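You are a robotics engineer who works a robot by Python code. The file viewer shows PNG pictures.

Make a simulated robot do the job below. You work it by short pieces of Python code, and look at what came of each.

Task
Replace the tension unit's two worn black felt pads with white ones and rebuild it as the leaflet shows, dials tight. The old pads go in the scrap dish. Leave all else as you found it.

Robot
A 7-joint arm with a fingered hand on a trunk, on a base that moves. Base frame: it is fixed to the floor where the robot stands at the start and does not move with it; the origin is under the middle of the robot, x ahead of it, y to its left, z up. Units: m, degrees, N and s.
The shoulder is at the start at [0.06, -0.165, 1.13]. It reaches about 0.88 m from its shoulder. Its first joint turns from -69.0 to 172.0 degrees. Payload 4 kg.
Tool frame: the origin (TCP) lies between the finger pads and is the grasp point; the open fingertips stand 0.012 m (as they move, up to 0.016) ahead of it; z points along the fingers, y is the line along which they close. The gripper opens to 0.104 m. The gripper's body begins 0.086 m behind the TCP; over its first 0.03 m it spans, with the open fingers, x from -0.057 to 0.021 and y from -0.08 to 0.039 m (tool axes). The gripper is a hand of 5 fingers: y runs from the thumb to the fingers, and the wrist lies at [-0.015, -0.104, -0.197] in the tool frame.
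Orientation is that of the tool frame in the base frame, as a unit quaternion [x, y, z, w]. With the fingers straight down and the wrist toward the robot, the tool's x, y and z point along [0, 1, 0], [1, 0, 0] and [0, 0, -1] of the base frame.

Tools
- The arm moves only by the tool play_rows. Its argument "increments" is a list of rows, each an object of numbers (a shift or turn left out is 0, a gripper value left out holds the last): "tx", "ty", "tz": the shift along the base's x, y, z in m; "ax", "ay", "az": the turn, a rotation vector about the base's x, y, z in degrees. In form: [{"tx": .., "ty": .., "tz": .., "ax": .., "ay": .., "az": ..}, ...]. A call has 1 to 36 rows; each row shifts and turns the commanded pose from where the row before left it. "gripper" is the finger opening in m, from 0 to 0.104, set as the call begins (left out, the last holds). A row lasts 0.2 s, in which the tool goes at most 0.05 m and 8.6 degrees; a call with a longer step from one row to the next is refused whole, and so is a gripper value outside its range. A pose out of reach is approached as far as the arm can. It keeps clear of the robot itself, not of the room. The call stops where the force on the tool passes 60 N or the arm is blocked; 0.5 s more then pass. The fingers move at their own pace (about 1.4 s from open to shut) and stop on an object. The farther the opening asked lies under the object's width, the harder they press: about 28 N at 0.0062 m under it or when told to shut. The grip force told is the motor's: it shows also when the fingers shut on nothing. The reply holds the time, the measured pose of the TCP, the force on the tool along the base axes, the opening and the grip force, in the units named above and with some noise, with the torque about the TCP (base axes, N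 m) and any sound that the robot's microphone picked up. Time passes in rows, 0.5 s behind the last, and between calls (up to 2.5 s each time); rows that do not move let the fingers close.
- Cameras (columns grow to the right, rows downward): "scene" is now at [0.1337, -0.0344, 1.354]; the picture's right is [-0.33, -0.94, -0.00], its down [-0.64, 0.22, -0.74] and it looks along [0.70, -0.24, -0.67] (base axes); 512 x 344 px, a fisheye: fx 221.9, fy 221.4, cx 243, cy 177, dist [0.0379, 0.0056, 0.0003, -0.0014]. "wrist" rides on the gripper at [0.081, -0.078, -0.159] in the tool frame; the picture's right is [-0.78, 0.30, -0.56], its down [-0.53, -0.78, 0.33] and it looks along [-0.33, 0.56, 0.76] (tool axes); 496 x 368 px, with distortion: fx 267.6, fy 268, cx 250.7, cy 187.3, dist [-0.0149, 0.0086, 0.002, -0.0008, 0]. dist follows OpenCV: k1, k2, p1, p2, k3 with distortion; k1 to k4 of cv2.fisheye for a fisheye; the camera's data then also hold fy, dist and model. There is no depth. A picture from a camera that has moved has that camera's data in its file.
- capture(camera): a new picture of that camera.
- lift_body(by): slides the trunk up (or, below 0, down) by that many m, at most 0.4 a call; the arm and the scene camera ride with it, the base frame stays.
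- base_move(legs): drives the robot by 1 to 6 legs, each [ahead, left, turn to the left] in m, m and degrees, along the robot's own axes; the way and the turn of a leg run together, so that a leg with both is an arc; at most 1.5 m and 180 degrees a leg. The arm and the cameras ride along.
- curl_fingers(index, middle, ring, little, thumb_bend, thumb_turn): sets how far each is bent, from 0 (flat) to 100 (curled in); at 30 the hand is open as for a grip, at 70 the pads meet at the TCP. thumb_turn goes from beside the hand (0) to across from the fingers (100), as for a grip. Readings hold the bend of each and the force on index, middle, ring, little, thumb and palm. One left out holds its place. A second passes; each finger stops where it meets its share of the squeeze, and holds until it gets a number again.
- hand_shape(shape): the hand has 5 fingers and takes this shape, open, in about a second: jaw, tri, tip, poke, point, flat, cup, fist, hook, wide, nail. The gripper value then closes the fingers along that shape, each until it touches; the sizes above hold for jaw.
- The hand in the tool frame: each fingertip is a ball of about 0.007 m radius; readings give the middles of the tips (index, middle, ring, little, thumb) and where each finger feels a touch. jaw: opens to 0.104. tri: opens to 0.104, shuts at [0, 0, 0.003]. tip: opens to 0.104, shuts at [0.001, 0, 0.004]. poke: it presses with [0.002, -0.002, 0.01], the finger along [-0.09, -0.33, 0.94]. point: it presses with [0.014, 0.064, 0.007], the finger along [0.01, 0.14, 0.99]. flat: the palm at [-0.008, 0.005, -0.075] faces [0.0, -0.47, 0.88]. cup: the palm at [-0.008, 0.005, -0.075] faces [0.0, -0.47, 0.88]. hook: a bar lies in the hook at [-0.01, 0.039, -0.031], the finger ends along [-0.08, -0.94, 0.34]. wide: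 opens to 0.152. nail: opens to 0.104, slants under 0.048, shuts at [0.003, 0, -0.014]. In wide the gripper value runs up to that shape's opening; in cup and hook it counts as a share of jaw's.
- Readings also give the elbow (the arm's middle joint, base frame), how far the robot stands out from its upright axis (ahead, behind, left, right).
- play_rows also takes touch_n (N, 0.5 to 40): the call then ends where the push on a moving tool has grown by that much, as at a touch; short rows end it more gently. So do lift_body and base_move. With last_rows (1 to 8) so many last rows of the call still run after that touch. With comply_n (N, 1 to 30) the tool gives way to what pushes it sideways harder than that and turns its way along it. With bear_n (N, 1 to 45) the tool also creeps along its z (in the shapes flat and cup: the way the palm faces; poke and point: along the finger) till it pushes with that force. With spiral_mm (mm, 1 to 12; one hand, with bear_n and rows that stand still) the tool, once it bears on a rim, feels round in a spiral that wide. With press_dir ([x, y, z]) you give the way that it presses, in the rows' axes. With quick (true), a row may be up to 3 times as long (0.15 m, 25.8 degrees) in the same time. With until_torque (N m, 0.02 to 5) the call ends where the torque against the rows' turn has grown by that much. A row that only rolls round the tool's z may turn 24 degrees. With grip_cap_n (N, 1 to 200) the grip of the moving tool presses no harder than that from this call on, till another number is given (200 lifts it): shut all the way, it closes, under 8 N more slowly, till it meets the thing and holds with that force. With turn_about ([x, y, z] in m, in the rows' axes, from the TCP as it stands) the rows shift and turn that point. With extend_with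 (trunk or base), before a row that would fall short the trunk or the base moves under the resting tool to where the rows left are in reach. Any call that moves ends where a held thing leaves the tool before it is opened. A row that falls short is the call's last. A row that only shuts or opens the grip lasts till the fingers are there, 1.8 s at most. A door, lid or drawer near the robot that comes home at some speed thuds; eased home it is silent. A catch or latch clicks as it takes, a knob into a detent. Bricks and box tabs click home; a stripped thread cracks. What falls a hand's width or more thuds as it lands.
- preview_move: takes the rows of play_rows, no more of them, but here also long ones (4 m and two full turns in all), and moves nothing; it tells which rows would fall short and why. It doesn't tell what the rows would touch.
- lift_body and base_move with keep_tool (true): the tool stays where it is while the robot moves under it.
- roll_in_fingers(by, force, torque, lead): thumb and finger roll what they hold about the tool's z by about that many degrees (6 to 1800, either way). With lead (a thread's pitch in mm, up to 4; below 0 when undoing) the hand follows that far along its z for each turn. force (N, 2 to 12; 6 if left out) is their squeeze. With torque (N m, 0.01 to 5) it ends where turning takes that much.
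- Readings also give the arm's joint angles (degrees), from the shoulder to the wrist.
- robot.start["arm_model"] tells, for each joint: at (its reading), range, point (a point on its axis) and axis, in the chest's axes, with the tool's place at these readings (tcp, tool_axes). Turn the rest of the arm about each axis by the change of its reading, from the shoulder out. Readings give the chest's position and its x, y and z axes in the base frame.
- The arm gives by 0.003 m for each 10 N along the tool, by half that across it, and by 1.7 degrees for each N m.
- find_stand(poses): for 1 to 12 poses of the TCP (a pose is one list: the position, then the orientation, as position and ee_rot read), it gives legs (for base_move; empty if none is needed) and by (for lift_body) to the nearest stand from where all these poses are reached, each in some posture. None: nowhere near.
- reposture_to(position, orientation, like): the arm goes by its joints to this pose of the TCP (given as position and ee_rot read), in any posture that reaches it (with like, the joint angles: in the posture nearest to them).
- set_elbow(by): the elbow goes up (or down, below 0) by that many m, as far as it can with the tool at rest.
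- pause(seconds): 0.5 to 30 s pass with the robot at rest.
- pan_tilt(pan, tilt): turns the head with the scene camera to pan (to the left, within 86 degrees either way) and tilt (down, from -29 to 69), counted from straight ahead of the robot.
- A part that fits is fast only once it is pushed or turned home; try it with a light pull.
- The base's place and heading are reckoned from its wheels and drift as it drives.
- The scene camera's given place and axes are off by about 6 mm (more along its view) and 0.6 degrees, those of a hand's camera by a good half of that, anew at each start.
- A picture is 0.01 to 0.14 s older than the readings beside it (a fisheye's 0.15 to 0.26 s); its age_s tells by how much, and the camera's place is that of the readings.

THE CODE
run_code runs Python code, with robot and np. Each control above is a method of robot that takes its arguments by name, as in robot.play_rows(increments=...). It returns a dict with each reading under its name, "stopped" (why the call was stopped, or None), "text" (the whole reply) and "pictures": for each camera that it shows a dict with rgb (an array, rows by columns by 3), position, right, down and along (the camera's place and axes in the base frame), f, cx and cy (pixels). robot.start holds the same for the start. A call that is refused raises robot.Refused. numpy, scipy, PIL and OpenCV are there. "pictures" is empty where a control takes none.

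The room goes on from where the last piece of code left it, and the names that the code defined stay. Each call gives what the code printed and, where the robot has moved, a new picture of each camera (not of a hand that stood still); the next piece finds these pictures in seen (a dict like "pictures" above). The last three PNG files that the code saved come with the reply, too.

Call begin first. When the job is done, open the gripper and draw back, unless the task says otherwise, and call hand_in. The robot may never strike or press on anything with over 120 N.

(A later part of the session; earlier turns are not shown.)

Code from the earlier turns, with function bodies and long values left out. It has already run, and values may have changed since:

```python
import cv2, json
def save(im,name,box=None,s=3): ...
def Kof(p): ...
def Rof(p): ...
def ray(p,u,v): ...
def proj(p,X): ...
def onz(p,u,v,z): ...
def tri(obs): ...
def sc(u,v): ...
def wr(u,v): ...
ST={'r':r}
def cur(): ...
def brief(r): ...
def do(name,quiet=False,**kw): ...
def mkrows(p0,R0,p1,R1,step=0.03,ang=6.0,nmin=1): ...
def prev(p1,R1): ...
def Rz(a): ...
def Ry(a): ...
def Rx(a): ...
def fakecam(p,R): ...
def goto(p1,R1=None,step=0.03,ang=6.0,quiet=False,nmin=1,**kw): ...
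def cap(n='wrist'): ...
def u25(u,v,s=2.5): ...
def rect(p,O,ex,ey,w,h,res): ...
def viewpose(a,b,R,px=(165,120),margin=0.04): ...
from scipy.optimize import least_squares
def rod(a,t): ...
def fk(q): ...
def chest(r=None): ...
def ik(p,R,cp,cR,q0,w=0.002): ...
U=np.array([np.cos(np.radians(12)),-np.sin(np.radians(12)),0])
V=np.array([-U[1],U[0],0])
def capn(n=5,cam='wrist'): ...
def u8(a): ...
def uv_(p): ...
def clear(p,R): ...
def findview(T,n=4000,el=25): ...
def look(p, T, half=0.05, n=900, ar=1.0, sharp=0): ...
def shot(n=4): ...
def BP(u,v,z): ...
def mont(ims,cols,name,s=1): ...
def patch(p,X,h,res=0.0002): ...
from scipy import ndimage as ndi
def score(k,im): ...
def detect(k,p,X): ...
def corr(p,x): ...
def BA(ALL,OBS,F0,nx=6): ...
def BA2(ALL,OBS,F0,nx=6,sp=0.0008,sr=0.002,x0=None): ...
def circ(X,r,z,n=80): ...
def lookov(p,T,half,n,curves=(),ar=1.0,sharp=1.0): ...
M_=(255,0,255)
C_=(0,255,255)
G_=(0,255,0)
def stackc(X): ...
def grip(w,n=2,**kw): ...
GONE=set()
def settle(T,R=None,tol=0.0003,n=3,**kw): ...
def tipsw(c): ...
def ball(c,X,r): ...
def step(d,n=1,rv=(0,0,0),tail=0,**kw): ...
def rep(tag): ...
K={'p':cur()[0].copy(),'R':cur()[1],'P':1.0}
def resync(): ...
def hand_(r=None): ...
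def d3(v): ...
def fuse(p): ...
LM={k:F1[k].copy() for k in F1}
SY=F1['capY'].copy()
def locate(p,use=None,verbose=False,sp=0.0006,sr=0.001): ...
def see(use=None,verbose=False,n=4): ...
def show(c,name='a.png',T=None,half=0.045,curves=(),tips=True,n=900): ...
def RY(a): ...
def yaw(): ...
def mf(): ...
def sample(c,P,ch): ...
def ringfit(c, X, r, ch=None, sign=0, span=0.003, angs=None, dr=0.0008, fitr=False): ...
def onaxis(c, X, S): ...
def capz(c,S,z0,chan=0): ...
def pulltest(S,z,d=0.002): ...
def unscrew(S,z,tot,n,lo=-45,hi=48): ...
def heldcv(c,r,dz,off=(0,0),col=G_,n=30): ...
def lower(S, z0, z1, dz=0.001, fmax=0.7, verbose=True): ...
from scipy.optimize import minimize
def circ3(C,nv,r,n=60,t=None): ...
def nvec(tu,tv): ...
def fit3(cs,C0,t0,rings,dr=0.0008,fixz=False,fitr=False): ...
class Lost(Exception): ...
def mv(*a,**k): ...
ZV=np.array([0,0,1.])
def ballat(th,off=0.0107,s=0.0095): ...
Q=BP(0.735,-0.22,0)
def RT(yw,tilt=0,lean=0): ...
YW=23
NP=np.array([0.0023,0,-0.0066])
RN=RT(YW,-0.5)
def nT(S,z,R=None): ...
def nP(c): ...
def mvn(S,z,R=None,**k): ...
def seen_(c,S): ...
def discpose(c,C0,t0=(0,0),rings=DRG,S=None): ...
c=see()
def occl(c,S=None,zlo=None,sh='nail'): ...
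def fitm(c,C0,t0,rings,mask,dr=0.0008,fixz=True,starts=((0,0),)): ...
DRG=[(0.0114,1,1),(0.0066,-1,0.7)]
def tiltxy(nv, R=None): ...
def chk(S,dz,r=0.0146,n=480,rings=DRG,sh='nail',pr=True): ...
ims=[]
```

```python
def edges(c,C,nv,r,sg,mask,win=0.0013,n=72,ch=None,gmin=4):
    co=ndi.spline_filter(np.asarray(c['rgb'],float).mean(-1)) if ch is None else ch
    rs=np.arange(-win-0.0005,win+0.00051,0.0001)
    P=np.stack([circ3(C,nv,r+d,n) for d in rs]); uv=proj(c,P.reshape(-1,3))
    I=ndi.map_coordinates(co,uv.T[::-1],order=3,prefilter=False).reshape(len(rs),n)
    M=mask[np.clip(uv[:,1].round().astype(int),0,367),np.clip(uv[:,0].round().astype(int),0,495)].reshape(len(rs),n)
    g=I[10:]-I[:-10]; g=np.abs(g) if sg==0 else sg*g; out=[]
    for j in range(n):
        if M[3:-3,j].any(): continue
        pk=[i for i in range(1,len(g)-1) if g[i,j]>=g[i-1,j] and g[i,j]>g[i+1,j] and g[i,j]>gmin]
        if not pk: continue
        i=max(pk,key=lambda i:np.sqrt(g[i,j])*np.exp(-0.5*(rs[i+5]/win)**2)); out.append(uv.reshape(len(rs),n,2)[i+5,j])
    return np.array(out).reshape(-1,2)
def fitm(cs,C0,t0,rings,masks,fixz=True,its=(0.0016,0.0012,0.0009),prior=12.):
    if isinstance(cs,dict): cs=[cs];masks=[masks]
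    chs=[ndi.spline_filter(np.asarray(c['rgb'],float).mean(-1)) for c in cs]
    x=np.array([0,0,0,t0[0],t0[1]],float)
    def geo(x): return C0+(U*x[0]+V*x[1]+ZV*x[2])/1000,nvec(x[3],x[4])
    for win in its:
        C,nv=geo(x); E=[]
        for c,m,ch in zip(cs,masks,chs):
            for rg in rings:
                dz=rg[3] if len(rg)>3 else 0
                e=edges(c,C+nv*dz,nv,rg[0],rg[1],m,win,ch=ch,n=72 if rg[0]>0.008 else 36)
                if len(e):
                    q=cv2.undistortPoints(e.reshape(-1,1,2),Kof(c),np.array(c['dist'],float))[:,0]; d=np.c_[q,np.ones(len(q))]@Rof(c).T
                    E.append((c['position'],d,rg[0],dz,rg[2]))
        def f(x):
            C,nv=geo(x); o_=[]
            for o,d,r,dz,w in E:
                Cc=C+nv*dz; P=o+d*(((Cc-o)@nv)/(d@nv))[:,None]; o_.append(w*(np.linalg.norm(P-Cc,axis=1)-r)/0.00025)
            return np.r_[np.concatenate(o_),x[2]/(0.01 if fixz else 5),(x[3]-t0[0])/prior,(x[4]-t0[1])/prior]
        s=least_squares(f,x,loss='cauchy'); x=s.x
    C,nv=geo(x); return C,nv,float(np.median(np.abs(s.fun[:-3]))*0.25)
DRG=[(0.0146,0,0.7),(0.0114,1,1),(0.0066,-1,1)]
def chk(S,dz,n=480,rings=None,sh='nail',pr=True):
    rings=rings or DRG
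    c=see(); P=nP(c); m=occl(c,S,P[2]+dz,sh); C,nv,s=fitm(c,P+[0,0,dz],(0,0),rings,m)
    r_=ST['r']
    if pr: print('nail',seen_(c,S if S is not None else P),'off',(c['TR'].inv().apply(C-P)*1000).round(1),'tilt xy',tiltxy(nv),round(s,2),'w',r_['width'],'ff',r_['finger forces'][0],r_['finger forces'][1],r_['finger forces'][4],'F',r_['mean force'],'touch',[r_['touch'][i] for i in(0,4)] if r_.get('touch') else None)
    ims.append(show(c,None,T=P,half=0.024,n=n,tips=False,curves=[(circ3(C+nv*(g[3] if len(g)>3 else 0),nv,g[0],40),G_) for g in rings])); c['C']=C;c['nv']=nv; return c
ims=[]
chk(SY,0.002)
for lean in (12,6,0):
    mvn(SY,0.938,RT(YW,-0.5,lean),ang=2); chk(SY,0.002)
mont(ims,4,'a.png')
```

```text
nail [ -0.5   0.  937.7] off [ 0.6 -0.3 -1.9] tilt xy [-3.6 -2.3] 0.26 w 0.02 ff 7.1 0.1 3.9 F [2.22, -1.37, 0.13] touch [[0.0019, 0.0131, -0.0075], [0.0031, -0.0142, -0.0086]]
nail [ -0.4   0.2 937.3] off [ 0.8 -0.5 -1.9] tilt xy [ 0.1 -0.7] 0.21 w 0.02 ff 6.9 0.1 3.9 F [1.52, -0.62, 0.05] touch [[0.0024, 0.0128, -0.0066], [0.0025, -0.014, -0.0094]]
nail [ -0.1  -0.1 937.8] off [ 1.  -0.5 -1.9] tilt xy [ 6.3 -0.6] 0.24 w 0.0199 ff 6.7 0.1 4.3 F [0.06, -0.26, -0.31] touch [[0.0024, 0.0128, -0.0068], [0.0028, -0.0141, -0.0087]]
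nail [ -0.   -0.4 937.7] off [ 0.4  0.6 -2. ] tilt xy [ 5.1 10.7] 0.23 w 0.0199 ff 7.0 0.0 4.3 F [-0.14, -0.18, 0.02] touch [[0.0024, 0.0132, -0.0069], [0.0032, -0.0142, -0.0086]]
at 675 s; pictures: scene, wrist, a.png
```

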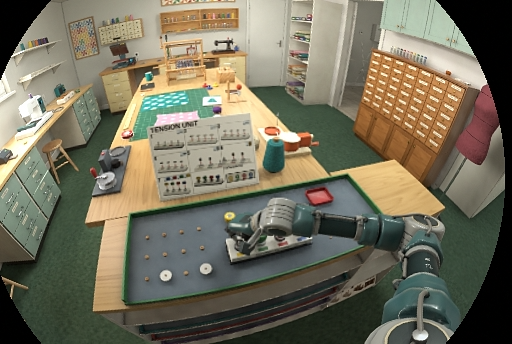

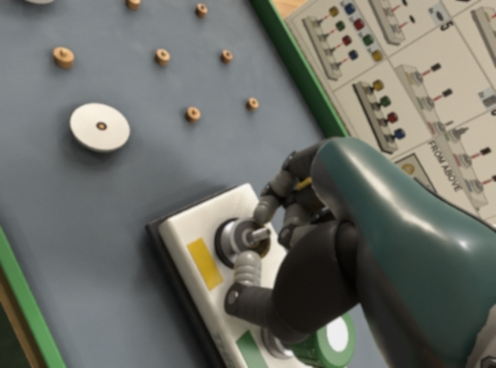

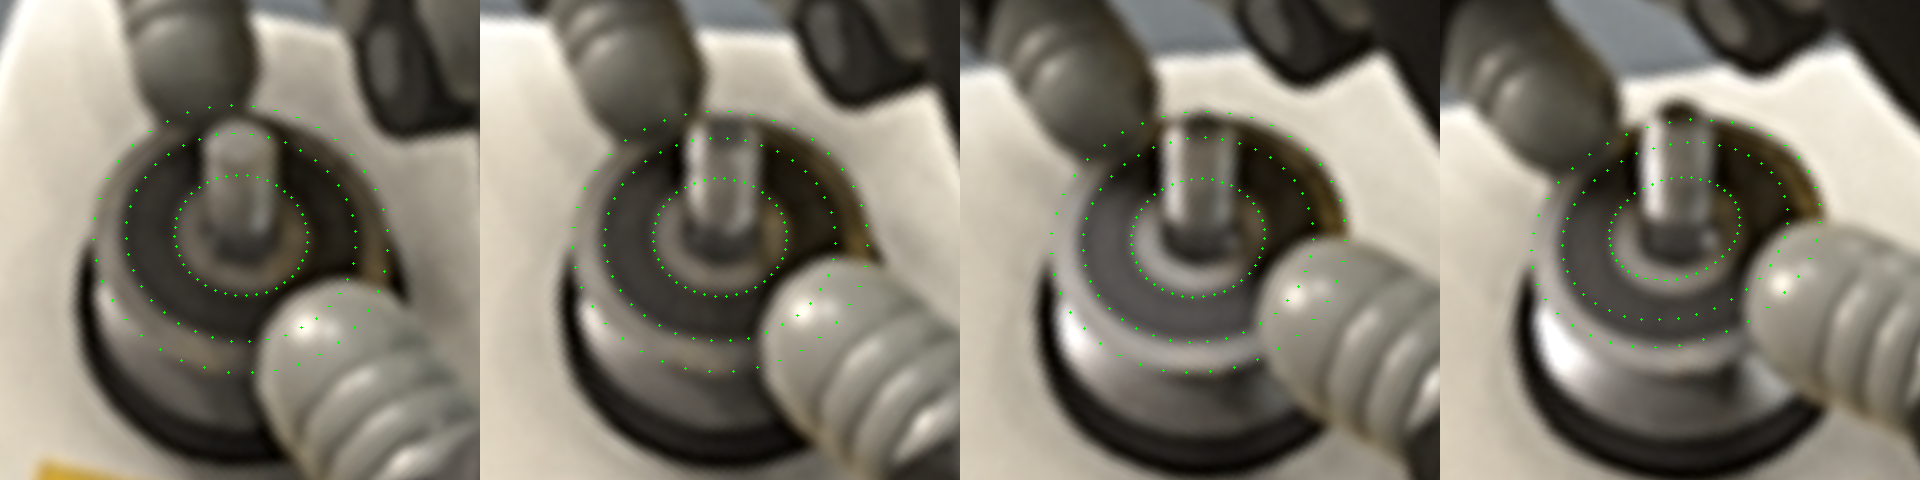

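```python
RL=RT(YW,-0.5,12)
mvn(SY,0.938,RL,ang=3); ims=[]
off=RL.apply([0.0007,-0.0003,0]); SYo=SY-off
for z in (0.946,0.952,0.957,0.966):
    mvn(SYo,z,RL,stepl=0.002); c=chk(SY,0.002)
    if ST['r']['finger forces'][0]<1 or np.abs(tiltxy(c['nv'])).max()>15: break
mont(ims,4,'a.png')
```

```text
nail [  0.2  -0.4 946.6] off [ 1.1 -0.7 -1.8] tilt xy [-0.4  1.4] 0.18 w 0.0199 ff 7.1 0.1 4.5 F [0.22, 0.26, -0.39] touch [[0.0023, 0.0134, -0.0071], [0.0036, -0.0147, -0.0095]]
nail [  0.9  -0.5 952.2] off [ 1.  -0.6 -1.8] tilt xy [-0.6 -1.2] 0.17 w 0.0197 ff 6.9 0.0 4.9 F [-0.31, 0.83, -0.43] touch [[0.0014, 0.0122, -0.0066], [0.0035, -0.0142, -0.0082]]
nail [  0.9  -0.7 957.7] off [ 1.  -0.6 -1.8] tilt xy [ 0.6 -1.7] 0.2 w 0.0197 ff 7.3 0.0 4.5 F [-0.42, 0.05, 0.0] touch [[0.0015, 0.0135, -0.0068], [0.0034, -0.0139, -0.0089]]
nail [  1.   -0.9 966.5] off [ 0.9 -0.6 -1.9] tilt xy [ 0.9 -2. ] 0.19 w 0.0197 ff 7.2 0.0 4.4 F [0.02, 0.08, -0.02] touch [[0.0017, 0.0126, -0.0071], [0.0032, -0.0138, -0.0094]]
at 683 s; pictures: scene, wrist, a.png
```

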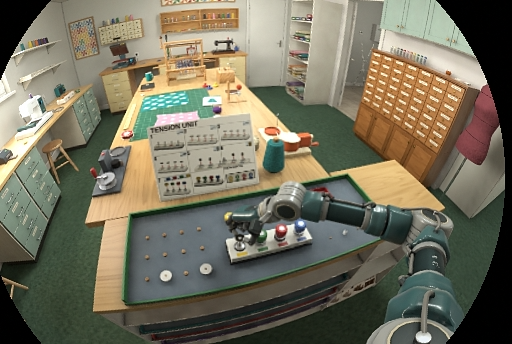

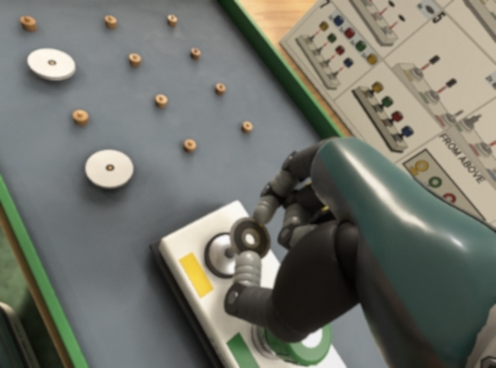

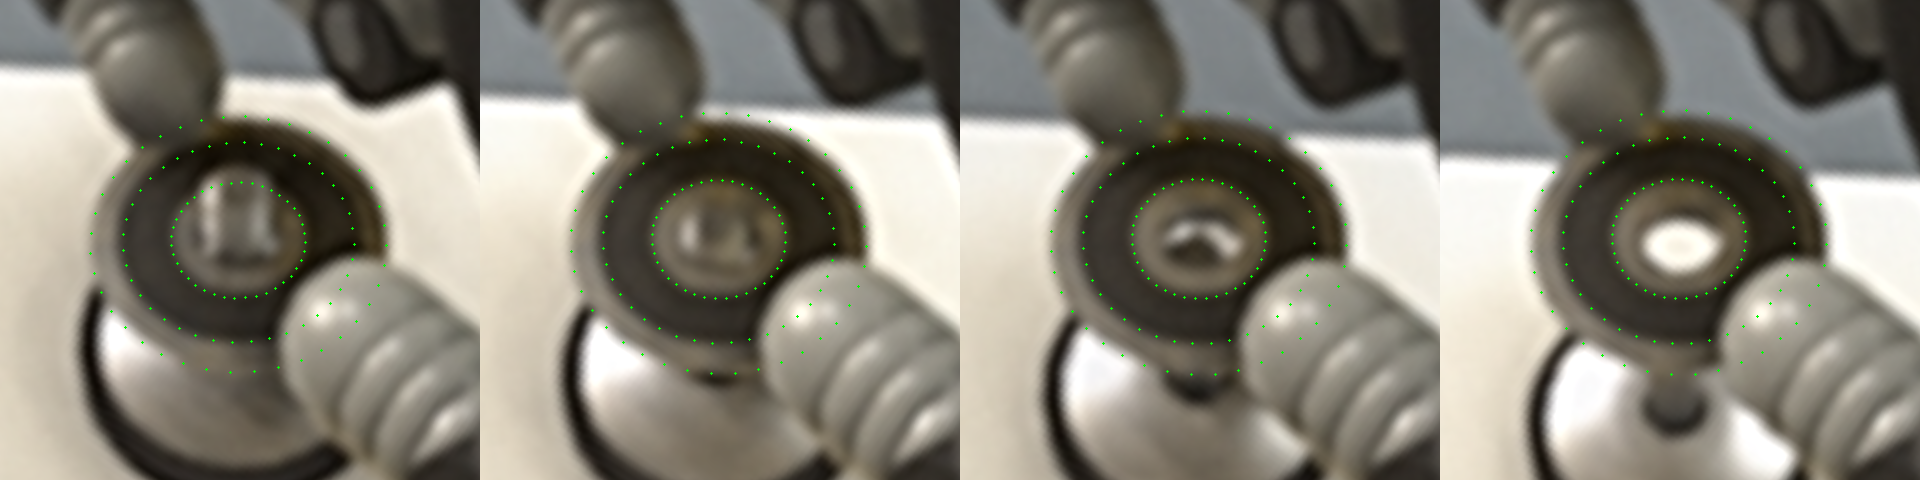

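```python
def held_off(c):
    o=c['C']-nP(c); o[2]=0; return o
PA=LM['p23'].copy(); ho=held_off(c)
mvn(SYo,0.985,RL,stepl=0.008); print(prev(nT(PA,0.90,RL),RL)[:60])
mvn(PA-ho,0.985,RL,stepl=0.015); mvn(PA-ho,0.93,RL,stepl=0.012); ims=[]; c=chk(None,0.002); print(d3(c['C']-PA)); ho=held_off(c)
mvn(PA-ho,0.912,RL,stepl=0.005); c=chk(None,0.002); print(d3(c['C']-PA),ST['r']['joint angles'])
mvn(PA-ho,0.903,RL,stepl=0.003); c=chk(None,0.002); print(d3(c['C']-PA),c['nlm'])
mont(ims,3,'a.png')
```

```text
every row is in reach
fingertips at the last pose, as now be
nail [  0.    0.  930.3] off [ 1.  -0.3 -1.8] tilt xy [-0.2  2.1] 0.24 w 0.0197 ff 7.0 0.0 4.4 F [-0.04, -0.28, -0.05] touch [[0.0024, 0.0133, -0.0069], [0.0026, -0.0133, -0.0084]]
[ 1.1 -0.4 40.4]
nail [  0.    0.  912.5] off [ 1.  -0.5 -1.8] tilt xy [ 1.1 -1.8] 0.2 w 0.0197 ff 7.0 0.0 4.4 F [0.32, 0.29, 0.09] touch [[0.0009, 0.0129, -0.0074], [0.003, -0.0139, -0.0091]]
[-0.1  0.1 22.6] [57.0, 29.7, -78.1, 95.3, 50.0, -49.8, 36.8]
nail [  0.    0.  902.1] off [ 1.  -0.4 -1.8] tilt xy [ 1.4 -0.9] 0.21 w 0.0197 ff 6.9 0.0 4.4 F [-0.08, 0.23, -0.1] touch [[0.0007, 0.0132, -0.0071], [0.0031, -0.0139, -0.009]]
[-0.1  0.  12.3] 6
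at 692 s; pictures: scene, wrist, a.png
```

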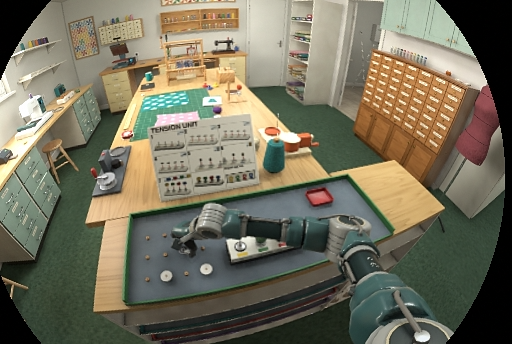

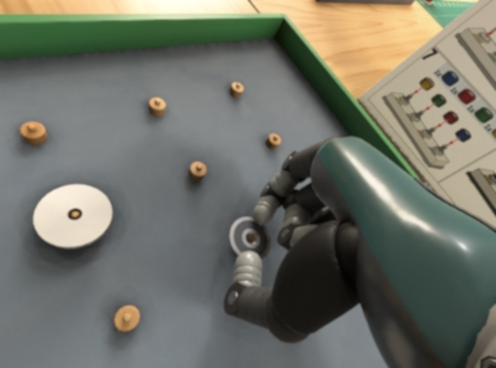

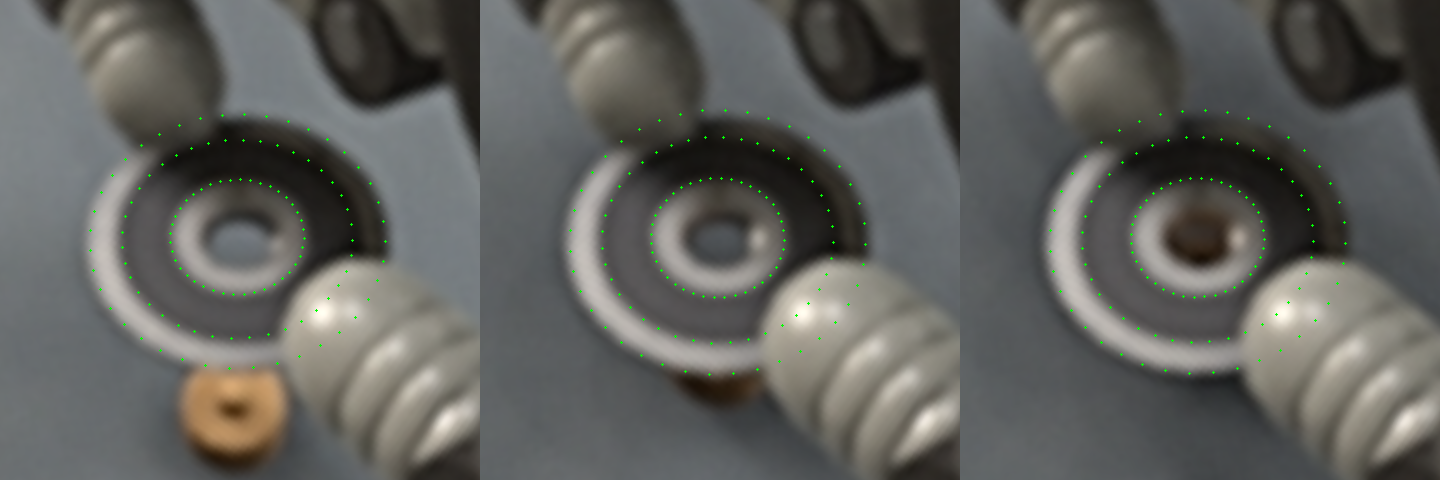

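```python
def lowern(S,z0,z1,R,dz=0.001,fmax=0.7,verbose=True):
    z=z0
    while z>z1+1e-6:
        z=max(z1,z-dz); r=mvn(S,z,R,tail=4); f=np.array(r.get('mean force',r['contact_force']))
        if f[2]>fmax: f=mf()
        if verbose: print('  z',round(z,4),f)
        if f[2]>fmax or np.hypot(f[0],f[1])>3: return z,True
    return z,False
z,hit=lowern(PA-ho,0.901,0.893,RL)
ims=[]; c=chk(None,0.002); print(d3(c['C']-PA),c['C'][2])
mont(ims,1,'a.png')
```

```text
z 0.9 [ 0.04 -0.07  0.19]
  z 0.899 [-0.08  0.09  0.1 ]
  z 0.898 [0.11 0.03 0.06]
  z 0.897 [-0.08  0.45 -0.46]
  z 0.896 [-0.52  0.38  1.3 ]
nail [  0.    0.  896.8] off [ 1.  -0.4 -1.8] tilt xy [ 2.3 -1.7] 0.19 w 0.0201 ff 7.3 0.0 5.5 F [-0.78, 0.45, 0.91] touch [[0.0017, 0.0133, -0.0073], [0.0032, -0.0129, -0.0084]]
[ 0.4 -0.6  6.9] 0.8988253926777655
at 699 s; pictures: scene, wrist, a.png
```

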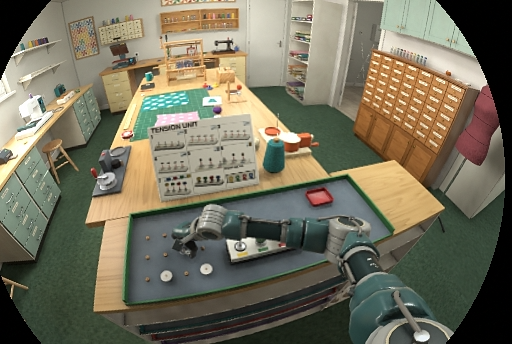

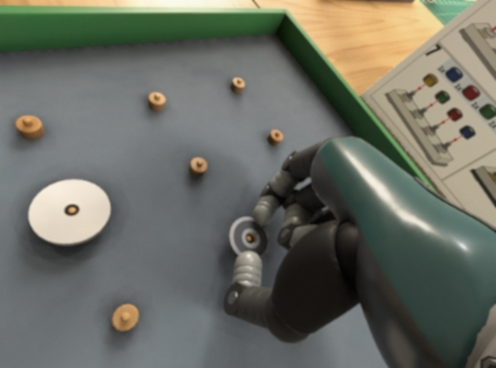

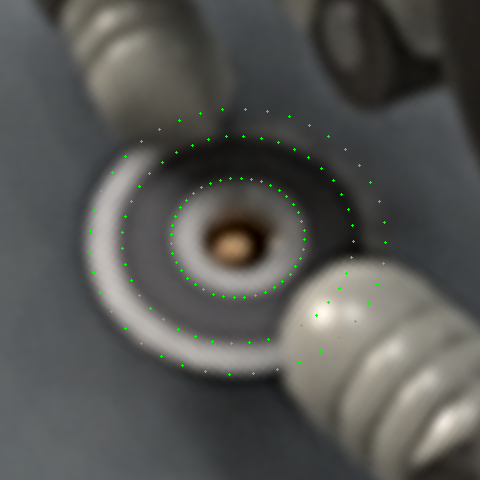

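```python
mvn(PA-ho,0.8965,RL); grip(0.03,4); grip(0.042,4)
def free(S,z,rings=None,n=480,t0=(0,0),stud=None,sh='nail'):
    rings=rings or DRG; c=see(); m=occl(c,stud,z,sh); C,nv,s=fitm(c,np.array([S[0],S[1],z]),t0,rings,m)
    print('free off',d3(C-np.array([S[0],S[1],z])),'tilt xy',tiltxy(nv),round(s,2))
    ims.append(show(c,None,T=[S[0],S[1],z],half=0.026,n=n,tips=False,curves=[(circ3(C+nv*(g[3] if len(g)>3 else 0),nv,g[0],40),G_) for g in rings])); c['C']=C;c['nv']=nv; return c
ims=[]; free(PA,0.898)
mvn(PA-ho,0.925,RL,stepl=0.005); free(PA,0.898)
mvn(PA,0.985,RL); mvn(SY,0.985,RL); 
LRG=[(0.0146,0,1),(0.004,0,0.5,0.002)]
c=see(verbose=True); ims.append(show(c,None,T=[*SY[:2],0.93],half=0.026,n=480,tips=False,curves=[(circ(SY,0.0146,0.925),G_),(circ(SY,0.018,0.9244),M_)]))
mont(ims,3,'a.png')
```

```text
free off [-0.1 -0.4  0. ] tilt xy [ 3.9 -7.8] 0.22
free off [ 0.  -0.2  0. ] tilt xy [ 5.9 -8.7] 0.2
LM [('padL', 0.57), ('padR', 0.34), ('labY', 0.33), ('p31', 0.6), ('p32', 0.2), ('p33', 0.23), ('p34', 0.09), ('p21', 0.31), ('p22', 0.16), ('p24', 0.05), ('p13', 0.28)]
at 710 s; pictures: scene, wrist, a.png
```

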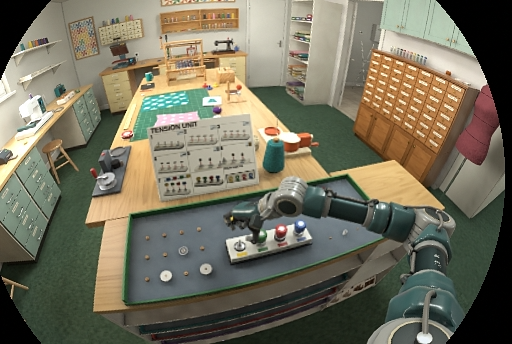

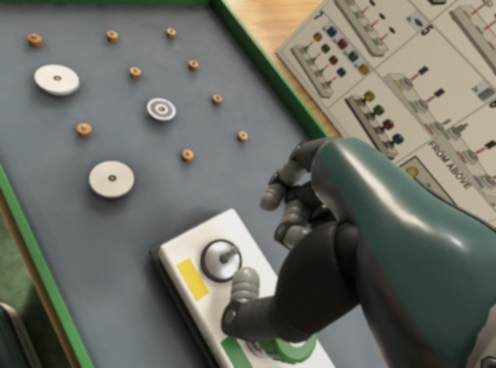

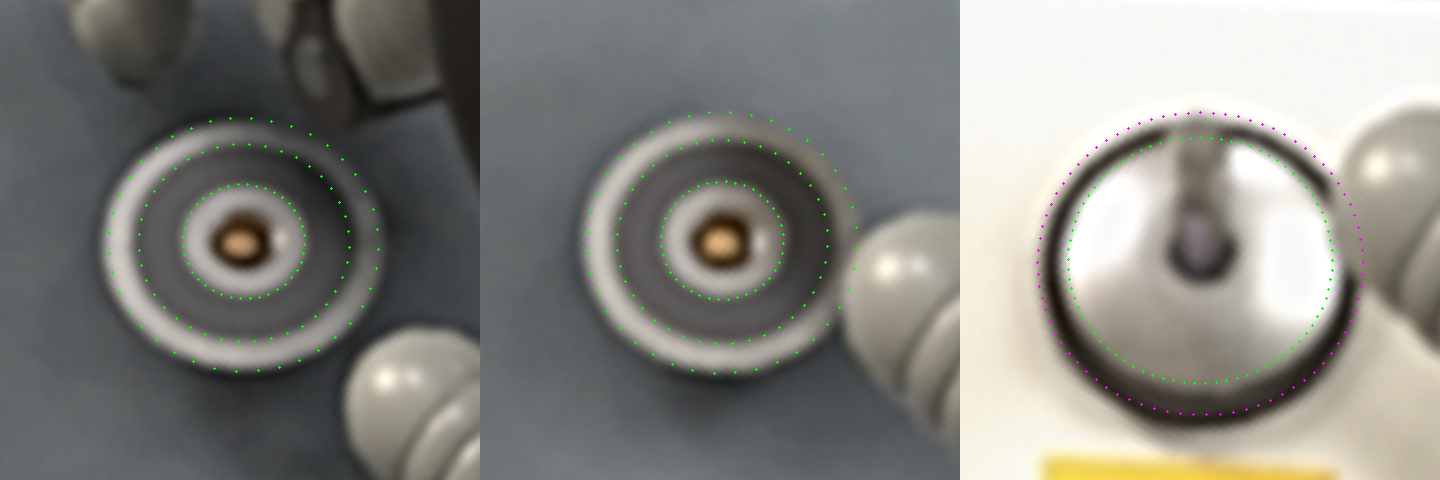

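```python
GONE|={'p23'}
RL=RT(YW,-0.5,8)
grip(0.031,4); mvn(SY,0.965,RL); see(); mvn(SY,0.94,RL,stepl=0.005); c=see(); print(seen_(c,SY),ST['r']['finger forces'])
mvn(SY,0.929,RL,stepl=0.003,touch_n=3); c=see(); print(seen_(c,SY)); hand_()
z=0.929
for i in range(12):
    z-=0.0006; r=mvn(SY,z,RL,tail=4); print(round(z,4),r['mean force'],r['finger forces'],r.get('touch'))
    if r['mean force'][2]>0.8: break
c=see(); print(seen_(c,SY)); hand_()
show(c,T=[*SY[:2],0.93],half=0.035,tips=False,curves=[(circ(SY,0.015,0.925),G_),(circ(SY,0.018,0.9244),M_)]);
```

```text
[ -0.6  -1.6 940.3] [0.0, 0.1, 0.1, 0.0, 0.1, 0.0]
[ -0.1  -0.3 928. ]
w 0.0315 g 0.0 ff [0.0, 0.0, 0.1, 0.0, 0.0, 0.0] tips [[2.1, 24.0, -15.1], [2.2, -22.9, -15.1]] F [0.7, 0.3, -0.3] T [0.02, -0.01, 0.01]
    mean force [0.47, 0.27, -0.13]
0.9284 [0.28, -0.18, -0.06] [0.1, 0.0, 0.1, 0.0, 0.1, 0.0] None
0.9278 [0.21, 0.04, -0.01] [0.0, 0.0, 0.1, 0.1, 0.1, 0.1] None
0.9272 [-0.06, -0.2, 0.02] [0.0, 0.0, 0.0, 0.1, 0.1, 0.0] None
0.9266 [-0.11, -0.12, 0.01] [0.0, 0.0, 0.1, 0.1, 0.0, 0.0] None
0.926 [0.02, -0.12, 0.26] [0.0, 0.0, 0.1, 0.0, 0.0, 0.1] None
0.9254 [0.12, -0.07, 0.21] [0.1, 0.0, 0.0, 0.0, 0.2, 0.1] None
0.9248 [0.02, -0.3, 0.94] [0.1, 0.1, 0.1, 0.0, 0.5, 0.0] [None, None, None, None, [-0.0021, -0.0179, -0.0073]]
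[  0.4   0.  924.7]
w 0.032 g 0.0 ff [0.0, 0.0, 0.0, 0.0, 0.5, 0.0] tips [[2.1, 24.0, -15.1], [2.0, -24.0, -15.5]] F [-0.1, 0.3, 0.9] T [0.0, -0.01, 0.02]
    mean force [0.26, 0.19, 0.05]
    touch [None, None, None, None, [-0.002, -0.0181, -0.0084]]
at 725 s; pictures: scene, wrist, a.png
```

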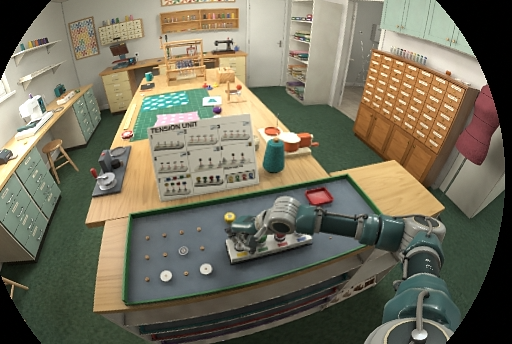

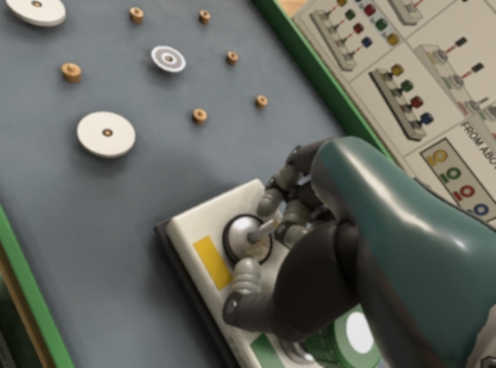

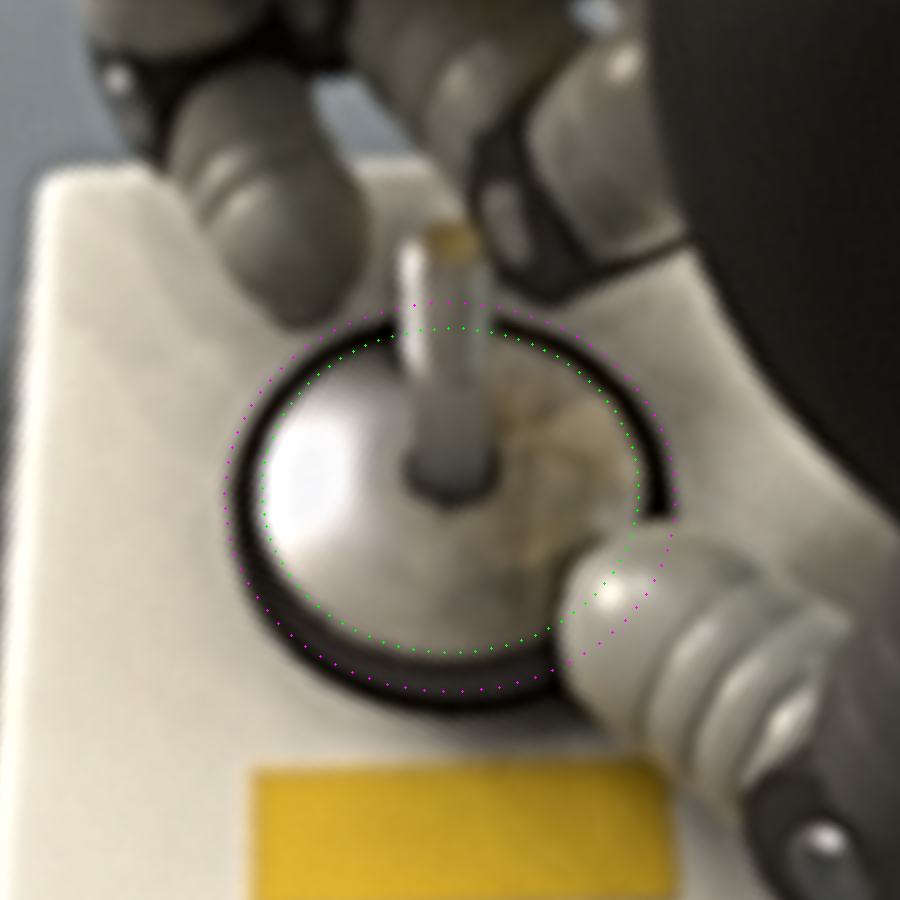

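```python
LRG=[(0.0148,0,1)]
grip(0.018,12,grip_cap_n=3); hand_()
ims=[]; chk(SY,0.0005,rings=LRG)
for z in (0.929,0.935):
    mvn(SY,z,RL,stepl=0.0015); c=chk(SY,0.0005,rings=LRG)
mont(ims,3,'a.png')
```

```text
w 0.0224 g 2.6 ff [3.3, 0.0, 0.0, 0.0, 3.9, 0.1] tips [[2.1, 17.6, -13.7], [2.0, -20.0, -15.0]] F [0.4, -0.9, 2.1] T [0.03, 0.05, 0.03]
    mean force [-0.09, -0.32, 1.1]
    touch [[-0.0008, 0.0124, -0.0079], None, None, None, [-0.001, -0.0146, -0.0065]]
    joints allow a turn about the tool's z of [150.0, -180.0]
nail [  0.3  -0.2 925.1] off [ 1.1 -0.3 -0.3] tilt xy [ 3.1 -2.2] 0.11 w 0.0224 ff 3.2 0.0 4.0 F [0.08, -0.35, 1.65] touch [[-0.0004, 0.0138, -0.0081], [-0.0005, -0.0159, -0.0073]]
nail [  0.6   0.1 928. ] off [ 1.4 -0.9 -0.3] tilt xy [ 1.7 -1.2] 0.13 w 0.0222 ff 2.7 0.0 2.8 F [0.48, -0.47, -0.4] touch [[-0.0008, 0.0129, -0.0077], [-0.0009, -0.0143, -0.0064]]
nail [  0.3  -0.1 935.5] off [ 1.3 -0.8 -0.3] tilt xy [ 1.9 -2. ] 0.08 w 0.0222 ff 3.1 0.0 2.1 F [1.14, -0.82, -0.62] touch [[-0.0018, 0.0141, -0.0076], [-0.0008, -0.0134, -0.0066]]
at 732 s; pictures: scene, wrist, a.png
```

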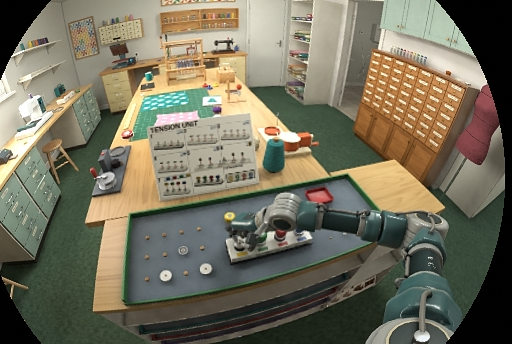

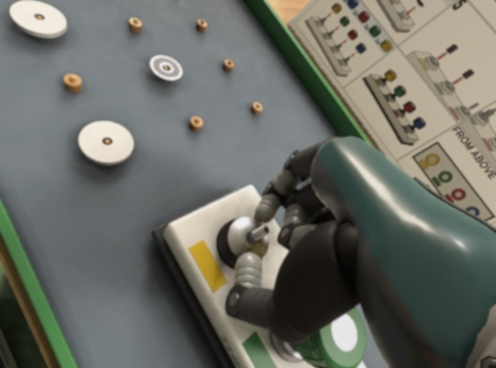

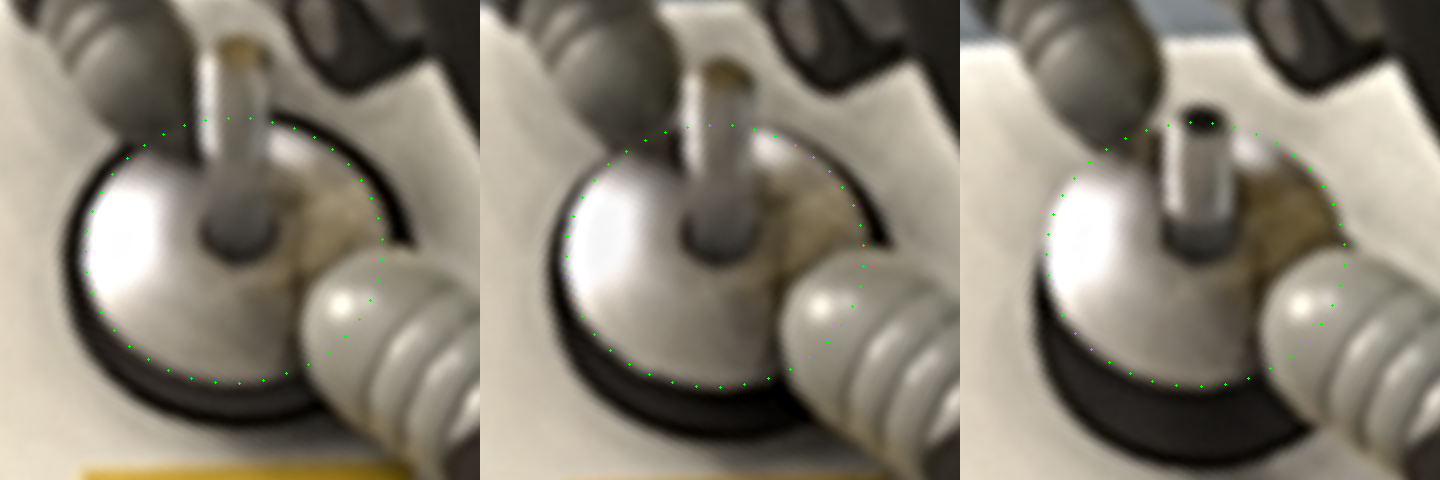

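```python
ims=[]; So=SY.copy()
for i in range(4):
    f=mf(); d=np.array([f[0],f[1],0])
    if np.linalg.norm(d)>0.45: So=So+d/np.linalg.norm(d)*0.0006; mvn(So,0.935,RL)
    else: do('pause',seconds=2,quiet=True)
    c=chk(SY,0.0005,rings=LRG)
mont(ims,4,'a.png')
```

```text
nail [  0.4  -0.1 936.1] off [ 1.3 -0.9 -0.3] tilt xy [ 1.7 -3. ] 0.08 w 0.0222 ff 2.7 0.0 2.7 F [0.43, -0.59, -0.47] touch [[-0.0017, 0.0127, -0.0077], [-0.0009, -0.0139, -0.0069]]
nail [  0.8  -0.7 935.3] off [ 1.4 -0.9 -0.3] tilt xy [ 2.1 -2.6] 0.07 w 0.0222 ff 2.7 0.0 2.7 F [0.0, -0.02, 0.03] touch [[-0.0011, 0.0138, -0.0076], [-0.0005, -0.014, -0.0074]]
nail [  0.8  -0.7 935.4] off [ 1.4 -0.9 -0.3] tilt xy [ 2.  -2.6] 0.07 w 0.0222 ff 2.6 0.0 2.7 F [0.22, 0.46, 0.12] touch [[-0.0005, 0.0131, -0.0089], [-0.001, -0.0146, -0.0071]]
nail [  0.8  -0.7 935.4] off [ 1.4 -0.9 -0.3] tilt xy [ 2.1 -2.4] 0.08 w 0.0222 ff 2.6 0.0 2.7 F [-0.05, 0.11, -0.07] touch [[-0.001, 0.0124, -0.0076], [-0.0017, -0.014, -0.0072]]
at 741 s; pictures: scene, wrist, a.png
```

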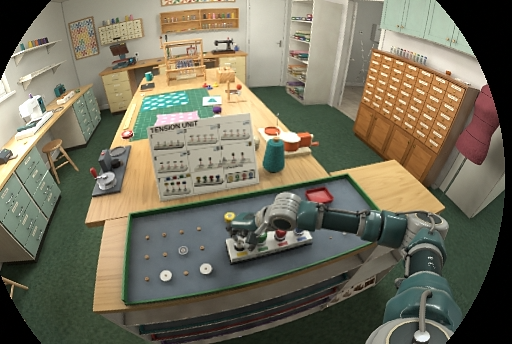

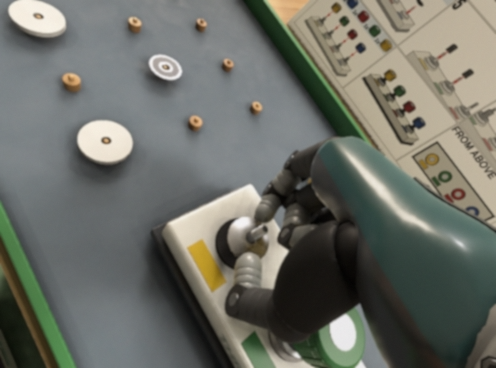

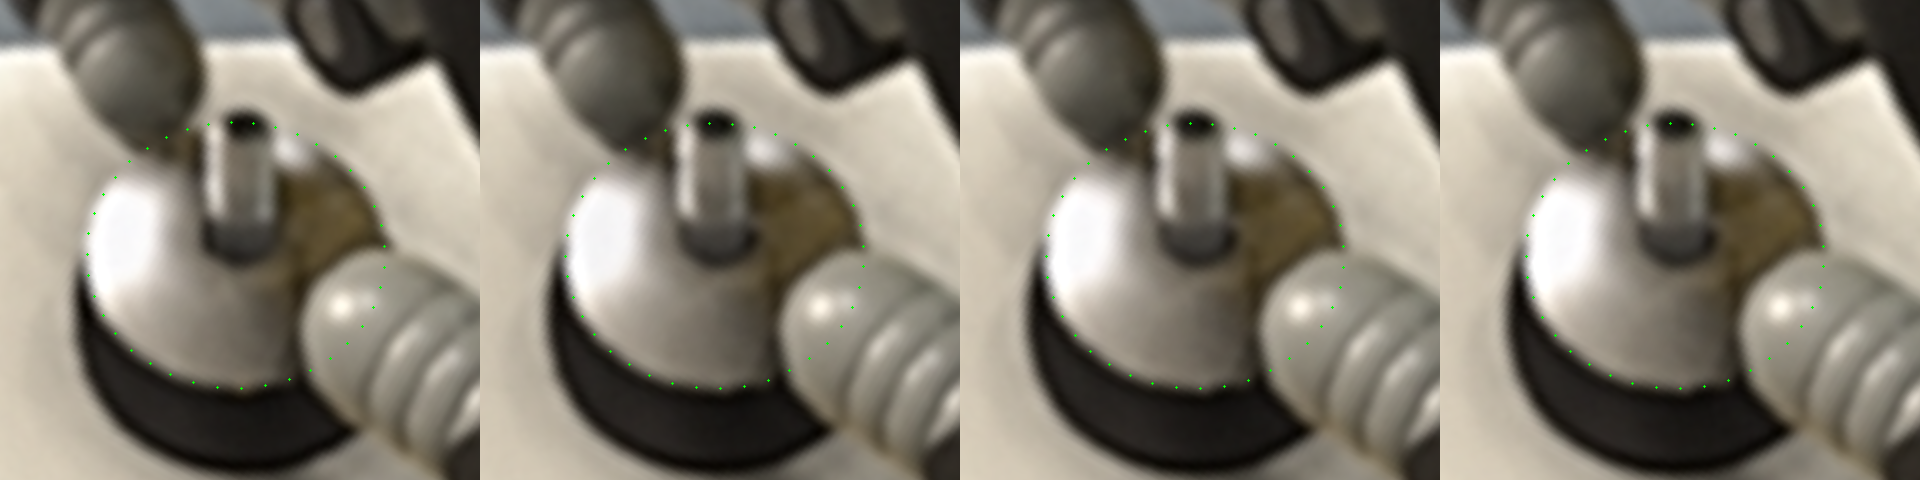

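```python
ims=[]
for z in (0.948,0.962):
    mvn(So,z,RL,stepl=0.002); c=chk(SY,0.0005,rings=LRG)
PB=LM['p34'].copy(); ho=(SY-So)*[1,1,0]*1.0; print(d3(ho),d3(held_off(c)))
mvn(So,0.985,RL,stepl=0.006); mvn(PB-ho,0.985,RL,stepl=0.012); mvn(PB-ho,0.925,RL,stepl=0.01); c=chk(None,0.0005,rings=LRG); print(d3(c['C']-PB))
mvn(PB-ho,0.904,RL,stepl=0.004); c=chk(None,0.0005,rings=LRG); print(d3(c['C']-PB),c['nlm'],ST['r']['joint angles'])
mont(ims,4,'a.png')
```

```text
nail [  1.3  -1.1 948. ] off [ 2.1 -1.3 -0.2] tilt xy [ 6.8 -2.1] 0.11 w 0.0221 ff 2.6 0.0 2.6 F [0.13, 0.0, -0.05] touch [[-0.001, 0.0134, -0.0067], [-0.0003, -0.0137, -0.0073]]
STOP: stopped in row 6: the held thing left the tool; the commanded pose is now the measured one
  off by [ 1.2 -0.6 -6.4]
Traceback (most recent call last):
  File "code65", line 4, in <module>
    mvn(So,z,RL,stepl=0.002); c=chk(SY,0.0005,rings=LRG)
    ~~~^^^^^^^^^^^^^^^^^^^^^
  File "code54", line 6, in mvn
    def mvn(S,z,R=None,**k): return mv(nT(S,z,R),R or RN,**k)
                                    ~~^^^^^^^^^^^^^^^^^^^^^^^
  File "code51", line 6, in mv
    if r['stopped'] and 'left the tool' in r['stopped']: raise Lost(r['stopped'])
                                                         ^^^^^^^^^^^^^^^^^^^^^^^^
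Lost: stopped in row 6: the held thing left the tool; the commanded pose is now the measured one
at 744 s; pictures: scene, wrist
```

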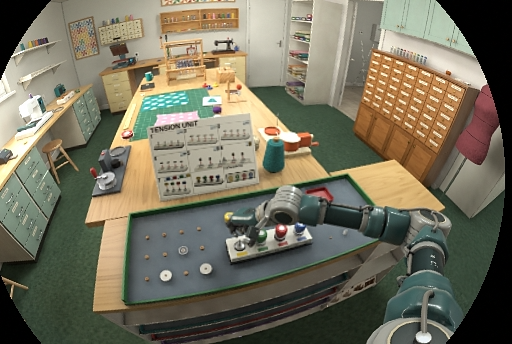

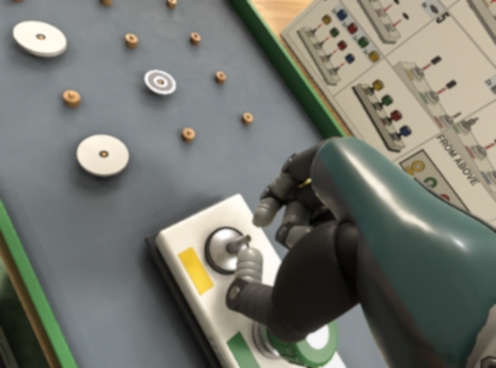

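```python
mv(K['p']+[0,0,0.025],stepl=0.006); grip(0.042,3); ims=[]; c=free(SY,0.9245,rings=LRG,stud=SY); mont(ims,1,'a.png')
mvn(SY,1.0,RL); mvn(Q,1.0,RL); mvn(Q,0.90,RL); grip(0.028,4)
for lean in (-3,1,4,7):
    R=RT(YW,1.5,lean); z=0.889; mvn(Q,0.892,R); mvn(Q,z,R)
    for i in range(8):
        z-=0.0007; r=mvn(Q,z,R,tail=4); ft=np.array(r['fingertips'])
        if r.get('touch'): print(lean,round(z,4),r['mean force'][2],r['finger forces'][0],r['finger forces'][4],ft[0],ft[4],r['touch'][0],r['touch'][4])
        if r['mean force'][2]>2.5: break
mvn(Q,0.92,R);
```

```text
free off [-0.2 -0.   0. ] tilt xy [ 2.8 -3.3] 0.22
-3 0.8862 1.14 1.8 0.0 [ 0.0019  0.0223 -0.0138] [ 0.0013 -0.0217 -0.0146] [0.0056, 0.0177, -0.0058] None
-3 0.8855 3.12 3.4 0.0 [ 0.0019  0.0223 -0.0138] [ 0.0013 -0.0217 -0.0146] [0.0061, 0.0171, -0.0068] None
1 0.8869 0.69 1.5 0.0 [ 0.0018  0.0212 -0.0138] [ 0.0013 -0.0217 -0.0146] [0.0062, 0.0175, -0.0058] None
1 0.8862 2.58 2.9 0.0 [ 0.0018  0.0212 -0.0138] [ 0.0013 -0.0217 -0.0146] [0.0062, 0.0172, -0.0064] None
4 0.8862 1.29 2.4 0.0 [ 0.0027  0.0216 -0.0139] [ 0.0013 -0.0217 -0.0146] [0.0047, 0.0176, -0.007] None
4 0.8855 3.5 3.7 0.1 [ 0.0027  0.0216 -0.0139] [ 0.0013 -0.0217 -0.0146] [0.0049, 0.0178, -0.0076] None
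7 0.8869 0.69 0.2 0.0 [ 0.0015  0.021  -0.0144] [ 0.0013 -0.0217 -0.0146] [0.0015, 0.0209, -0.0064] None
7 0.8862 2.64 2.4 0.1 [ 0.0015  0.021  -0.0144] [ 0.0013 -0.0217 -0.0146] [0.0027, 0.0216, -0.0069] None
at 780 s; pictures: scene, wrist, a.png
```

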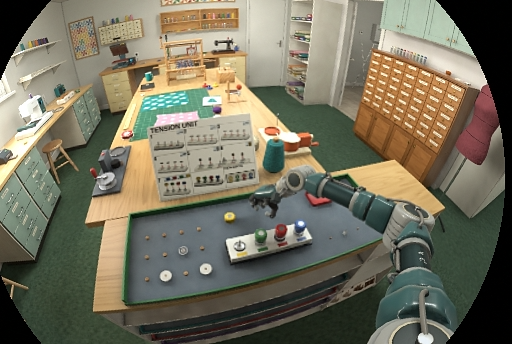

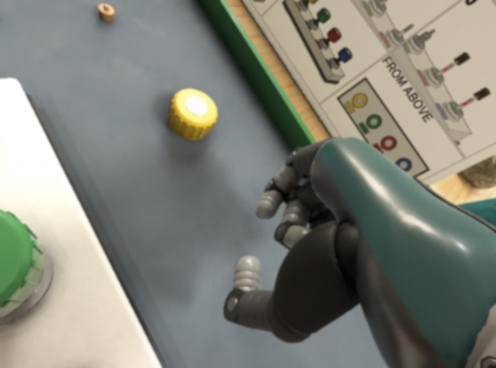

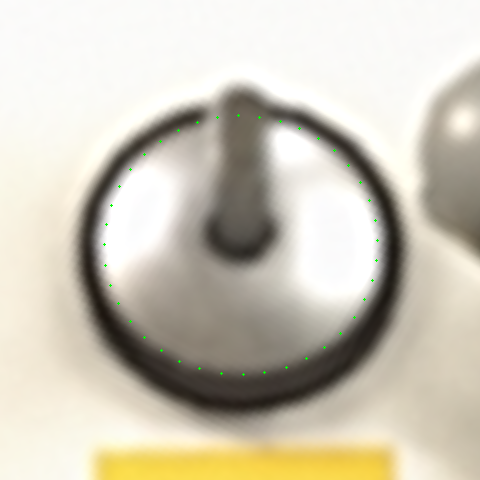

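```python
def pressn(S,z,R,fz=3.0,zmin=0.0,dz=0.0005,pr=True):
    for i in range(16):
        z-=dz; r=mvn(S,z,R,tail=4)
        if pr and r.get('touch'): print('  ',round(z,4),r['mean force'],r['finger forces'][0],r['finger forces'][1],r['finger forces'][4],r['touch'][0],r['touch'][4])
        if r['mean force'][2]>fz or z<zmin: break
    return z
RL=RT(YW,0,6)
mvn(Q,1.0,RL); mvn(SY,1.0,RL); grip(0.035,3); r=grip(0.027,4); hand_()
mvn(SY,0.965,RL); see(); mvn(SY,0.94,RL,stepl=0.005); c=see(); print(seen_(c,SY),ST['r']['finger forces'])
mvn(SY,0.93,RL,stepl=0.003); c=see(); print(seen_(c,SY))
z=pressn(SY,0.927,RL,zmin=0.921)
c=see(); print(seen_(c,SY)); hand_()
show(c,T=[*SY[:2],0.93],half=0.035,tips=False,curves=[(circ(SY,0.015,0.925),G_),(circ(SY,0.018,0.9244),M_)]);
```

```text
w 0.0262 g 0.2 ff [0.0, 0.0, 0.0, 0.0, 0.0, 0.0] tips [[1.6, 21.0, -13.3], [2.4, -20.7, -14.9]] F [0.2, 0.2, -0.3] T [-0.01, 0.0, 0.03]
    mean force [-0.01, -0.12, -0.04]
    joints allow a turn about the tool's z of [140.0, -190.0]
[  0.8   0.  940.5] [0.0, 0.0, 0.0, 0.0, 0.0, 0.0]
[  0.5   0.7 929.5]
   0.9245 [-0.02, 0.42, 0.52] 0.0 0.0 0.9 None [-0.0027, -0.0167, -0.008]
   0.924 [0.25, -0.3, 1.1] 0.0 0.0 1.9 None [-0.0016, -0.0169, -0.0073]
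   0.9235 [-0.02, -0.38, 2.18] 0.1 0.0 1.7 None [-0.0022, -0.0175, -0.0069]
   0.923 [-1.14, 0.32, 3.5] 0.1 0.0 3.7 None [-0.0025, -0.0171, -0.0083]
[ -0.    0.8 924.3]
w 0.0269 g 0.0 ff [0.1, 0.0, 0.1, 0.0, 3.8, 0.0] tips [[1.6, 21.0, -13.3], [1.0, -21.2, -14.9]] F [-1.0, 0.1, 3.9] T [0.01, 0.06, -0.02]
    mean force [-1.03, -0.36, 3.74]
    touch [None, None, None, None, [-0.0024, -0.0169, -0.0081]]
at 800 s; pictures: scene, wrist, a.png
```

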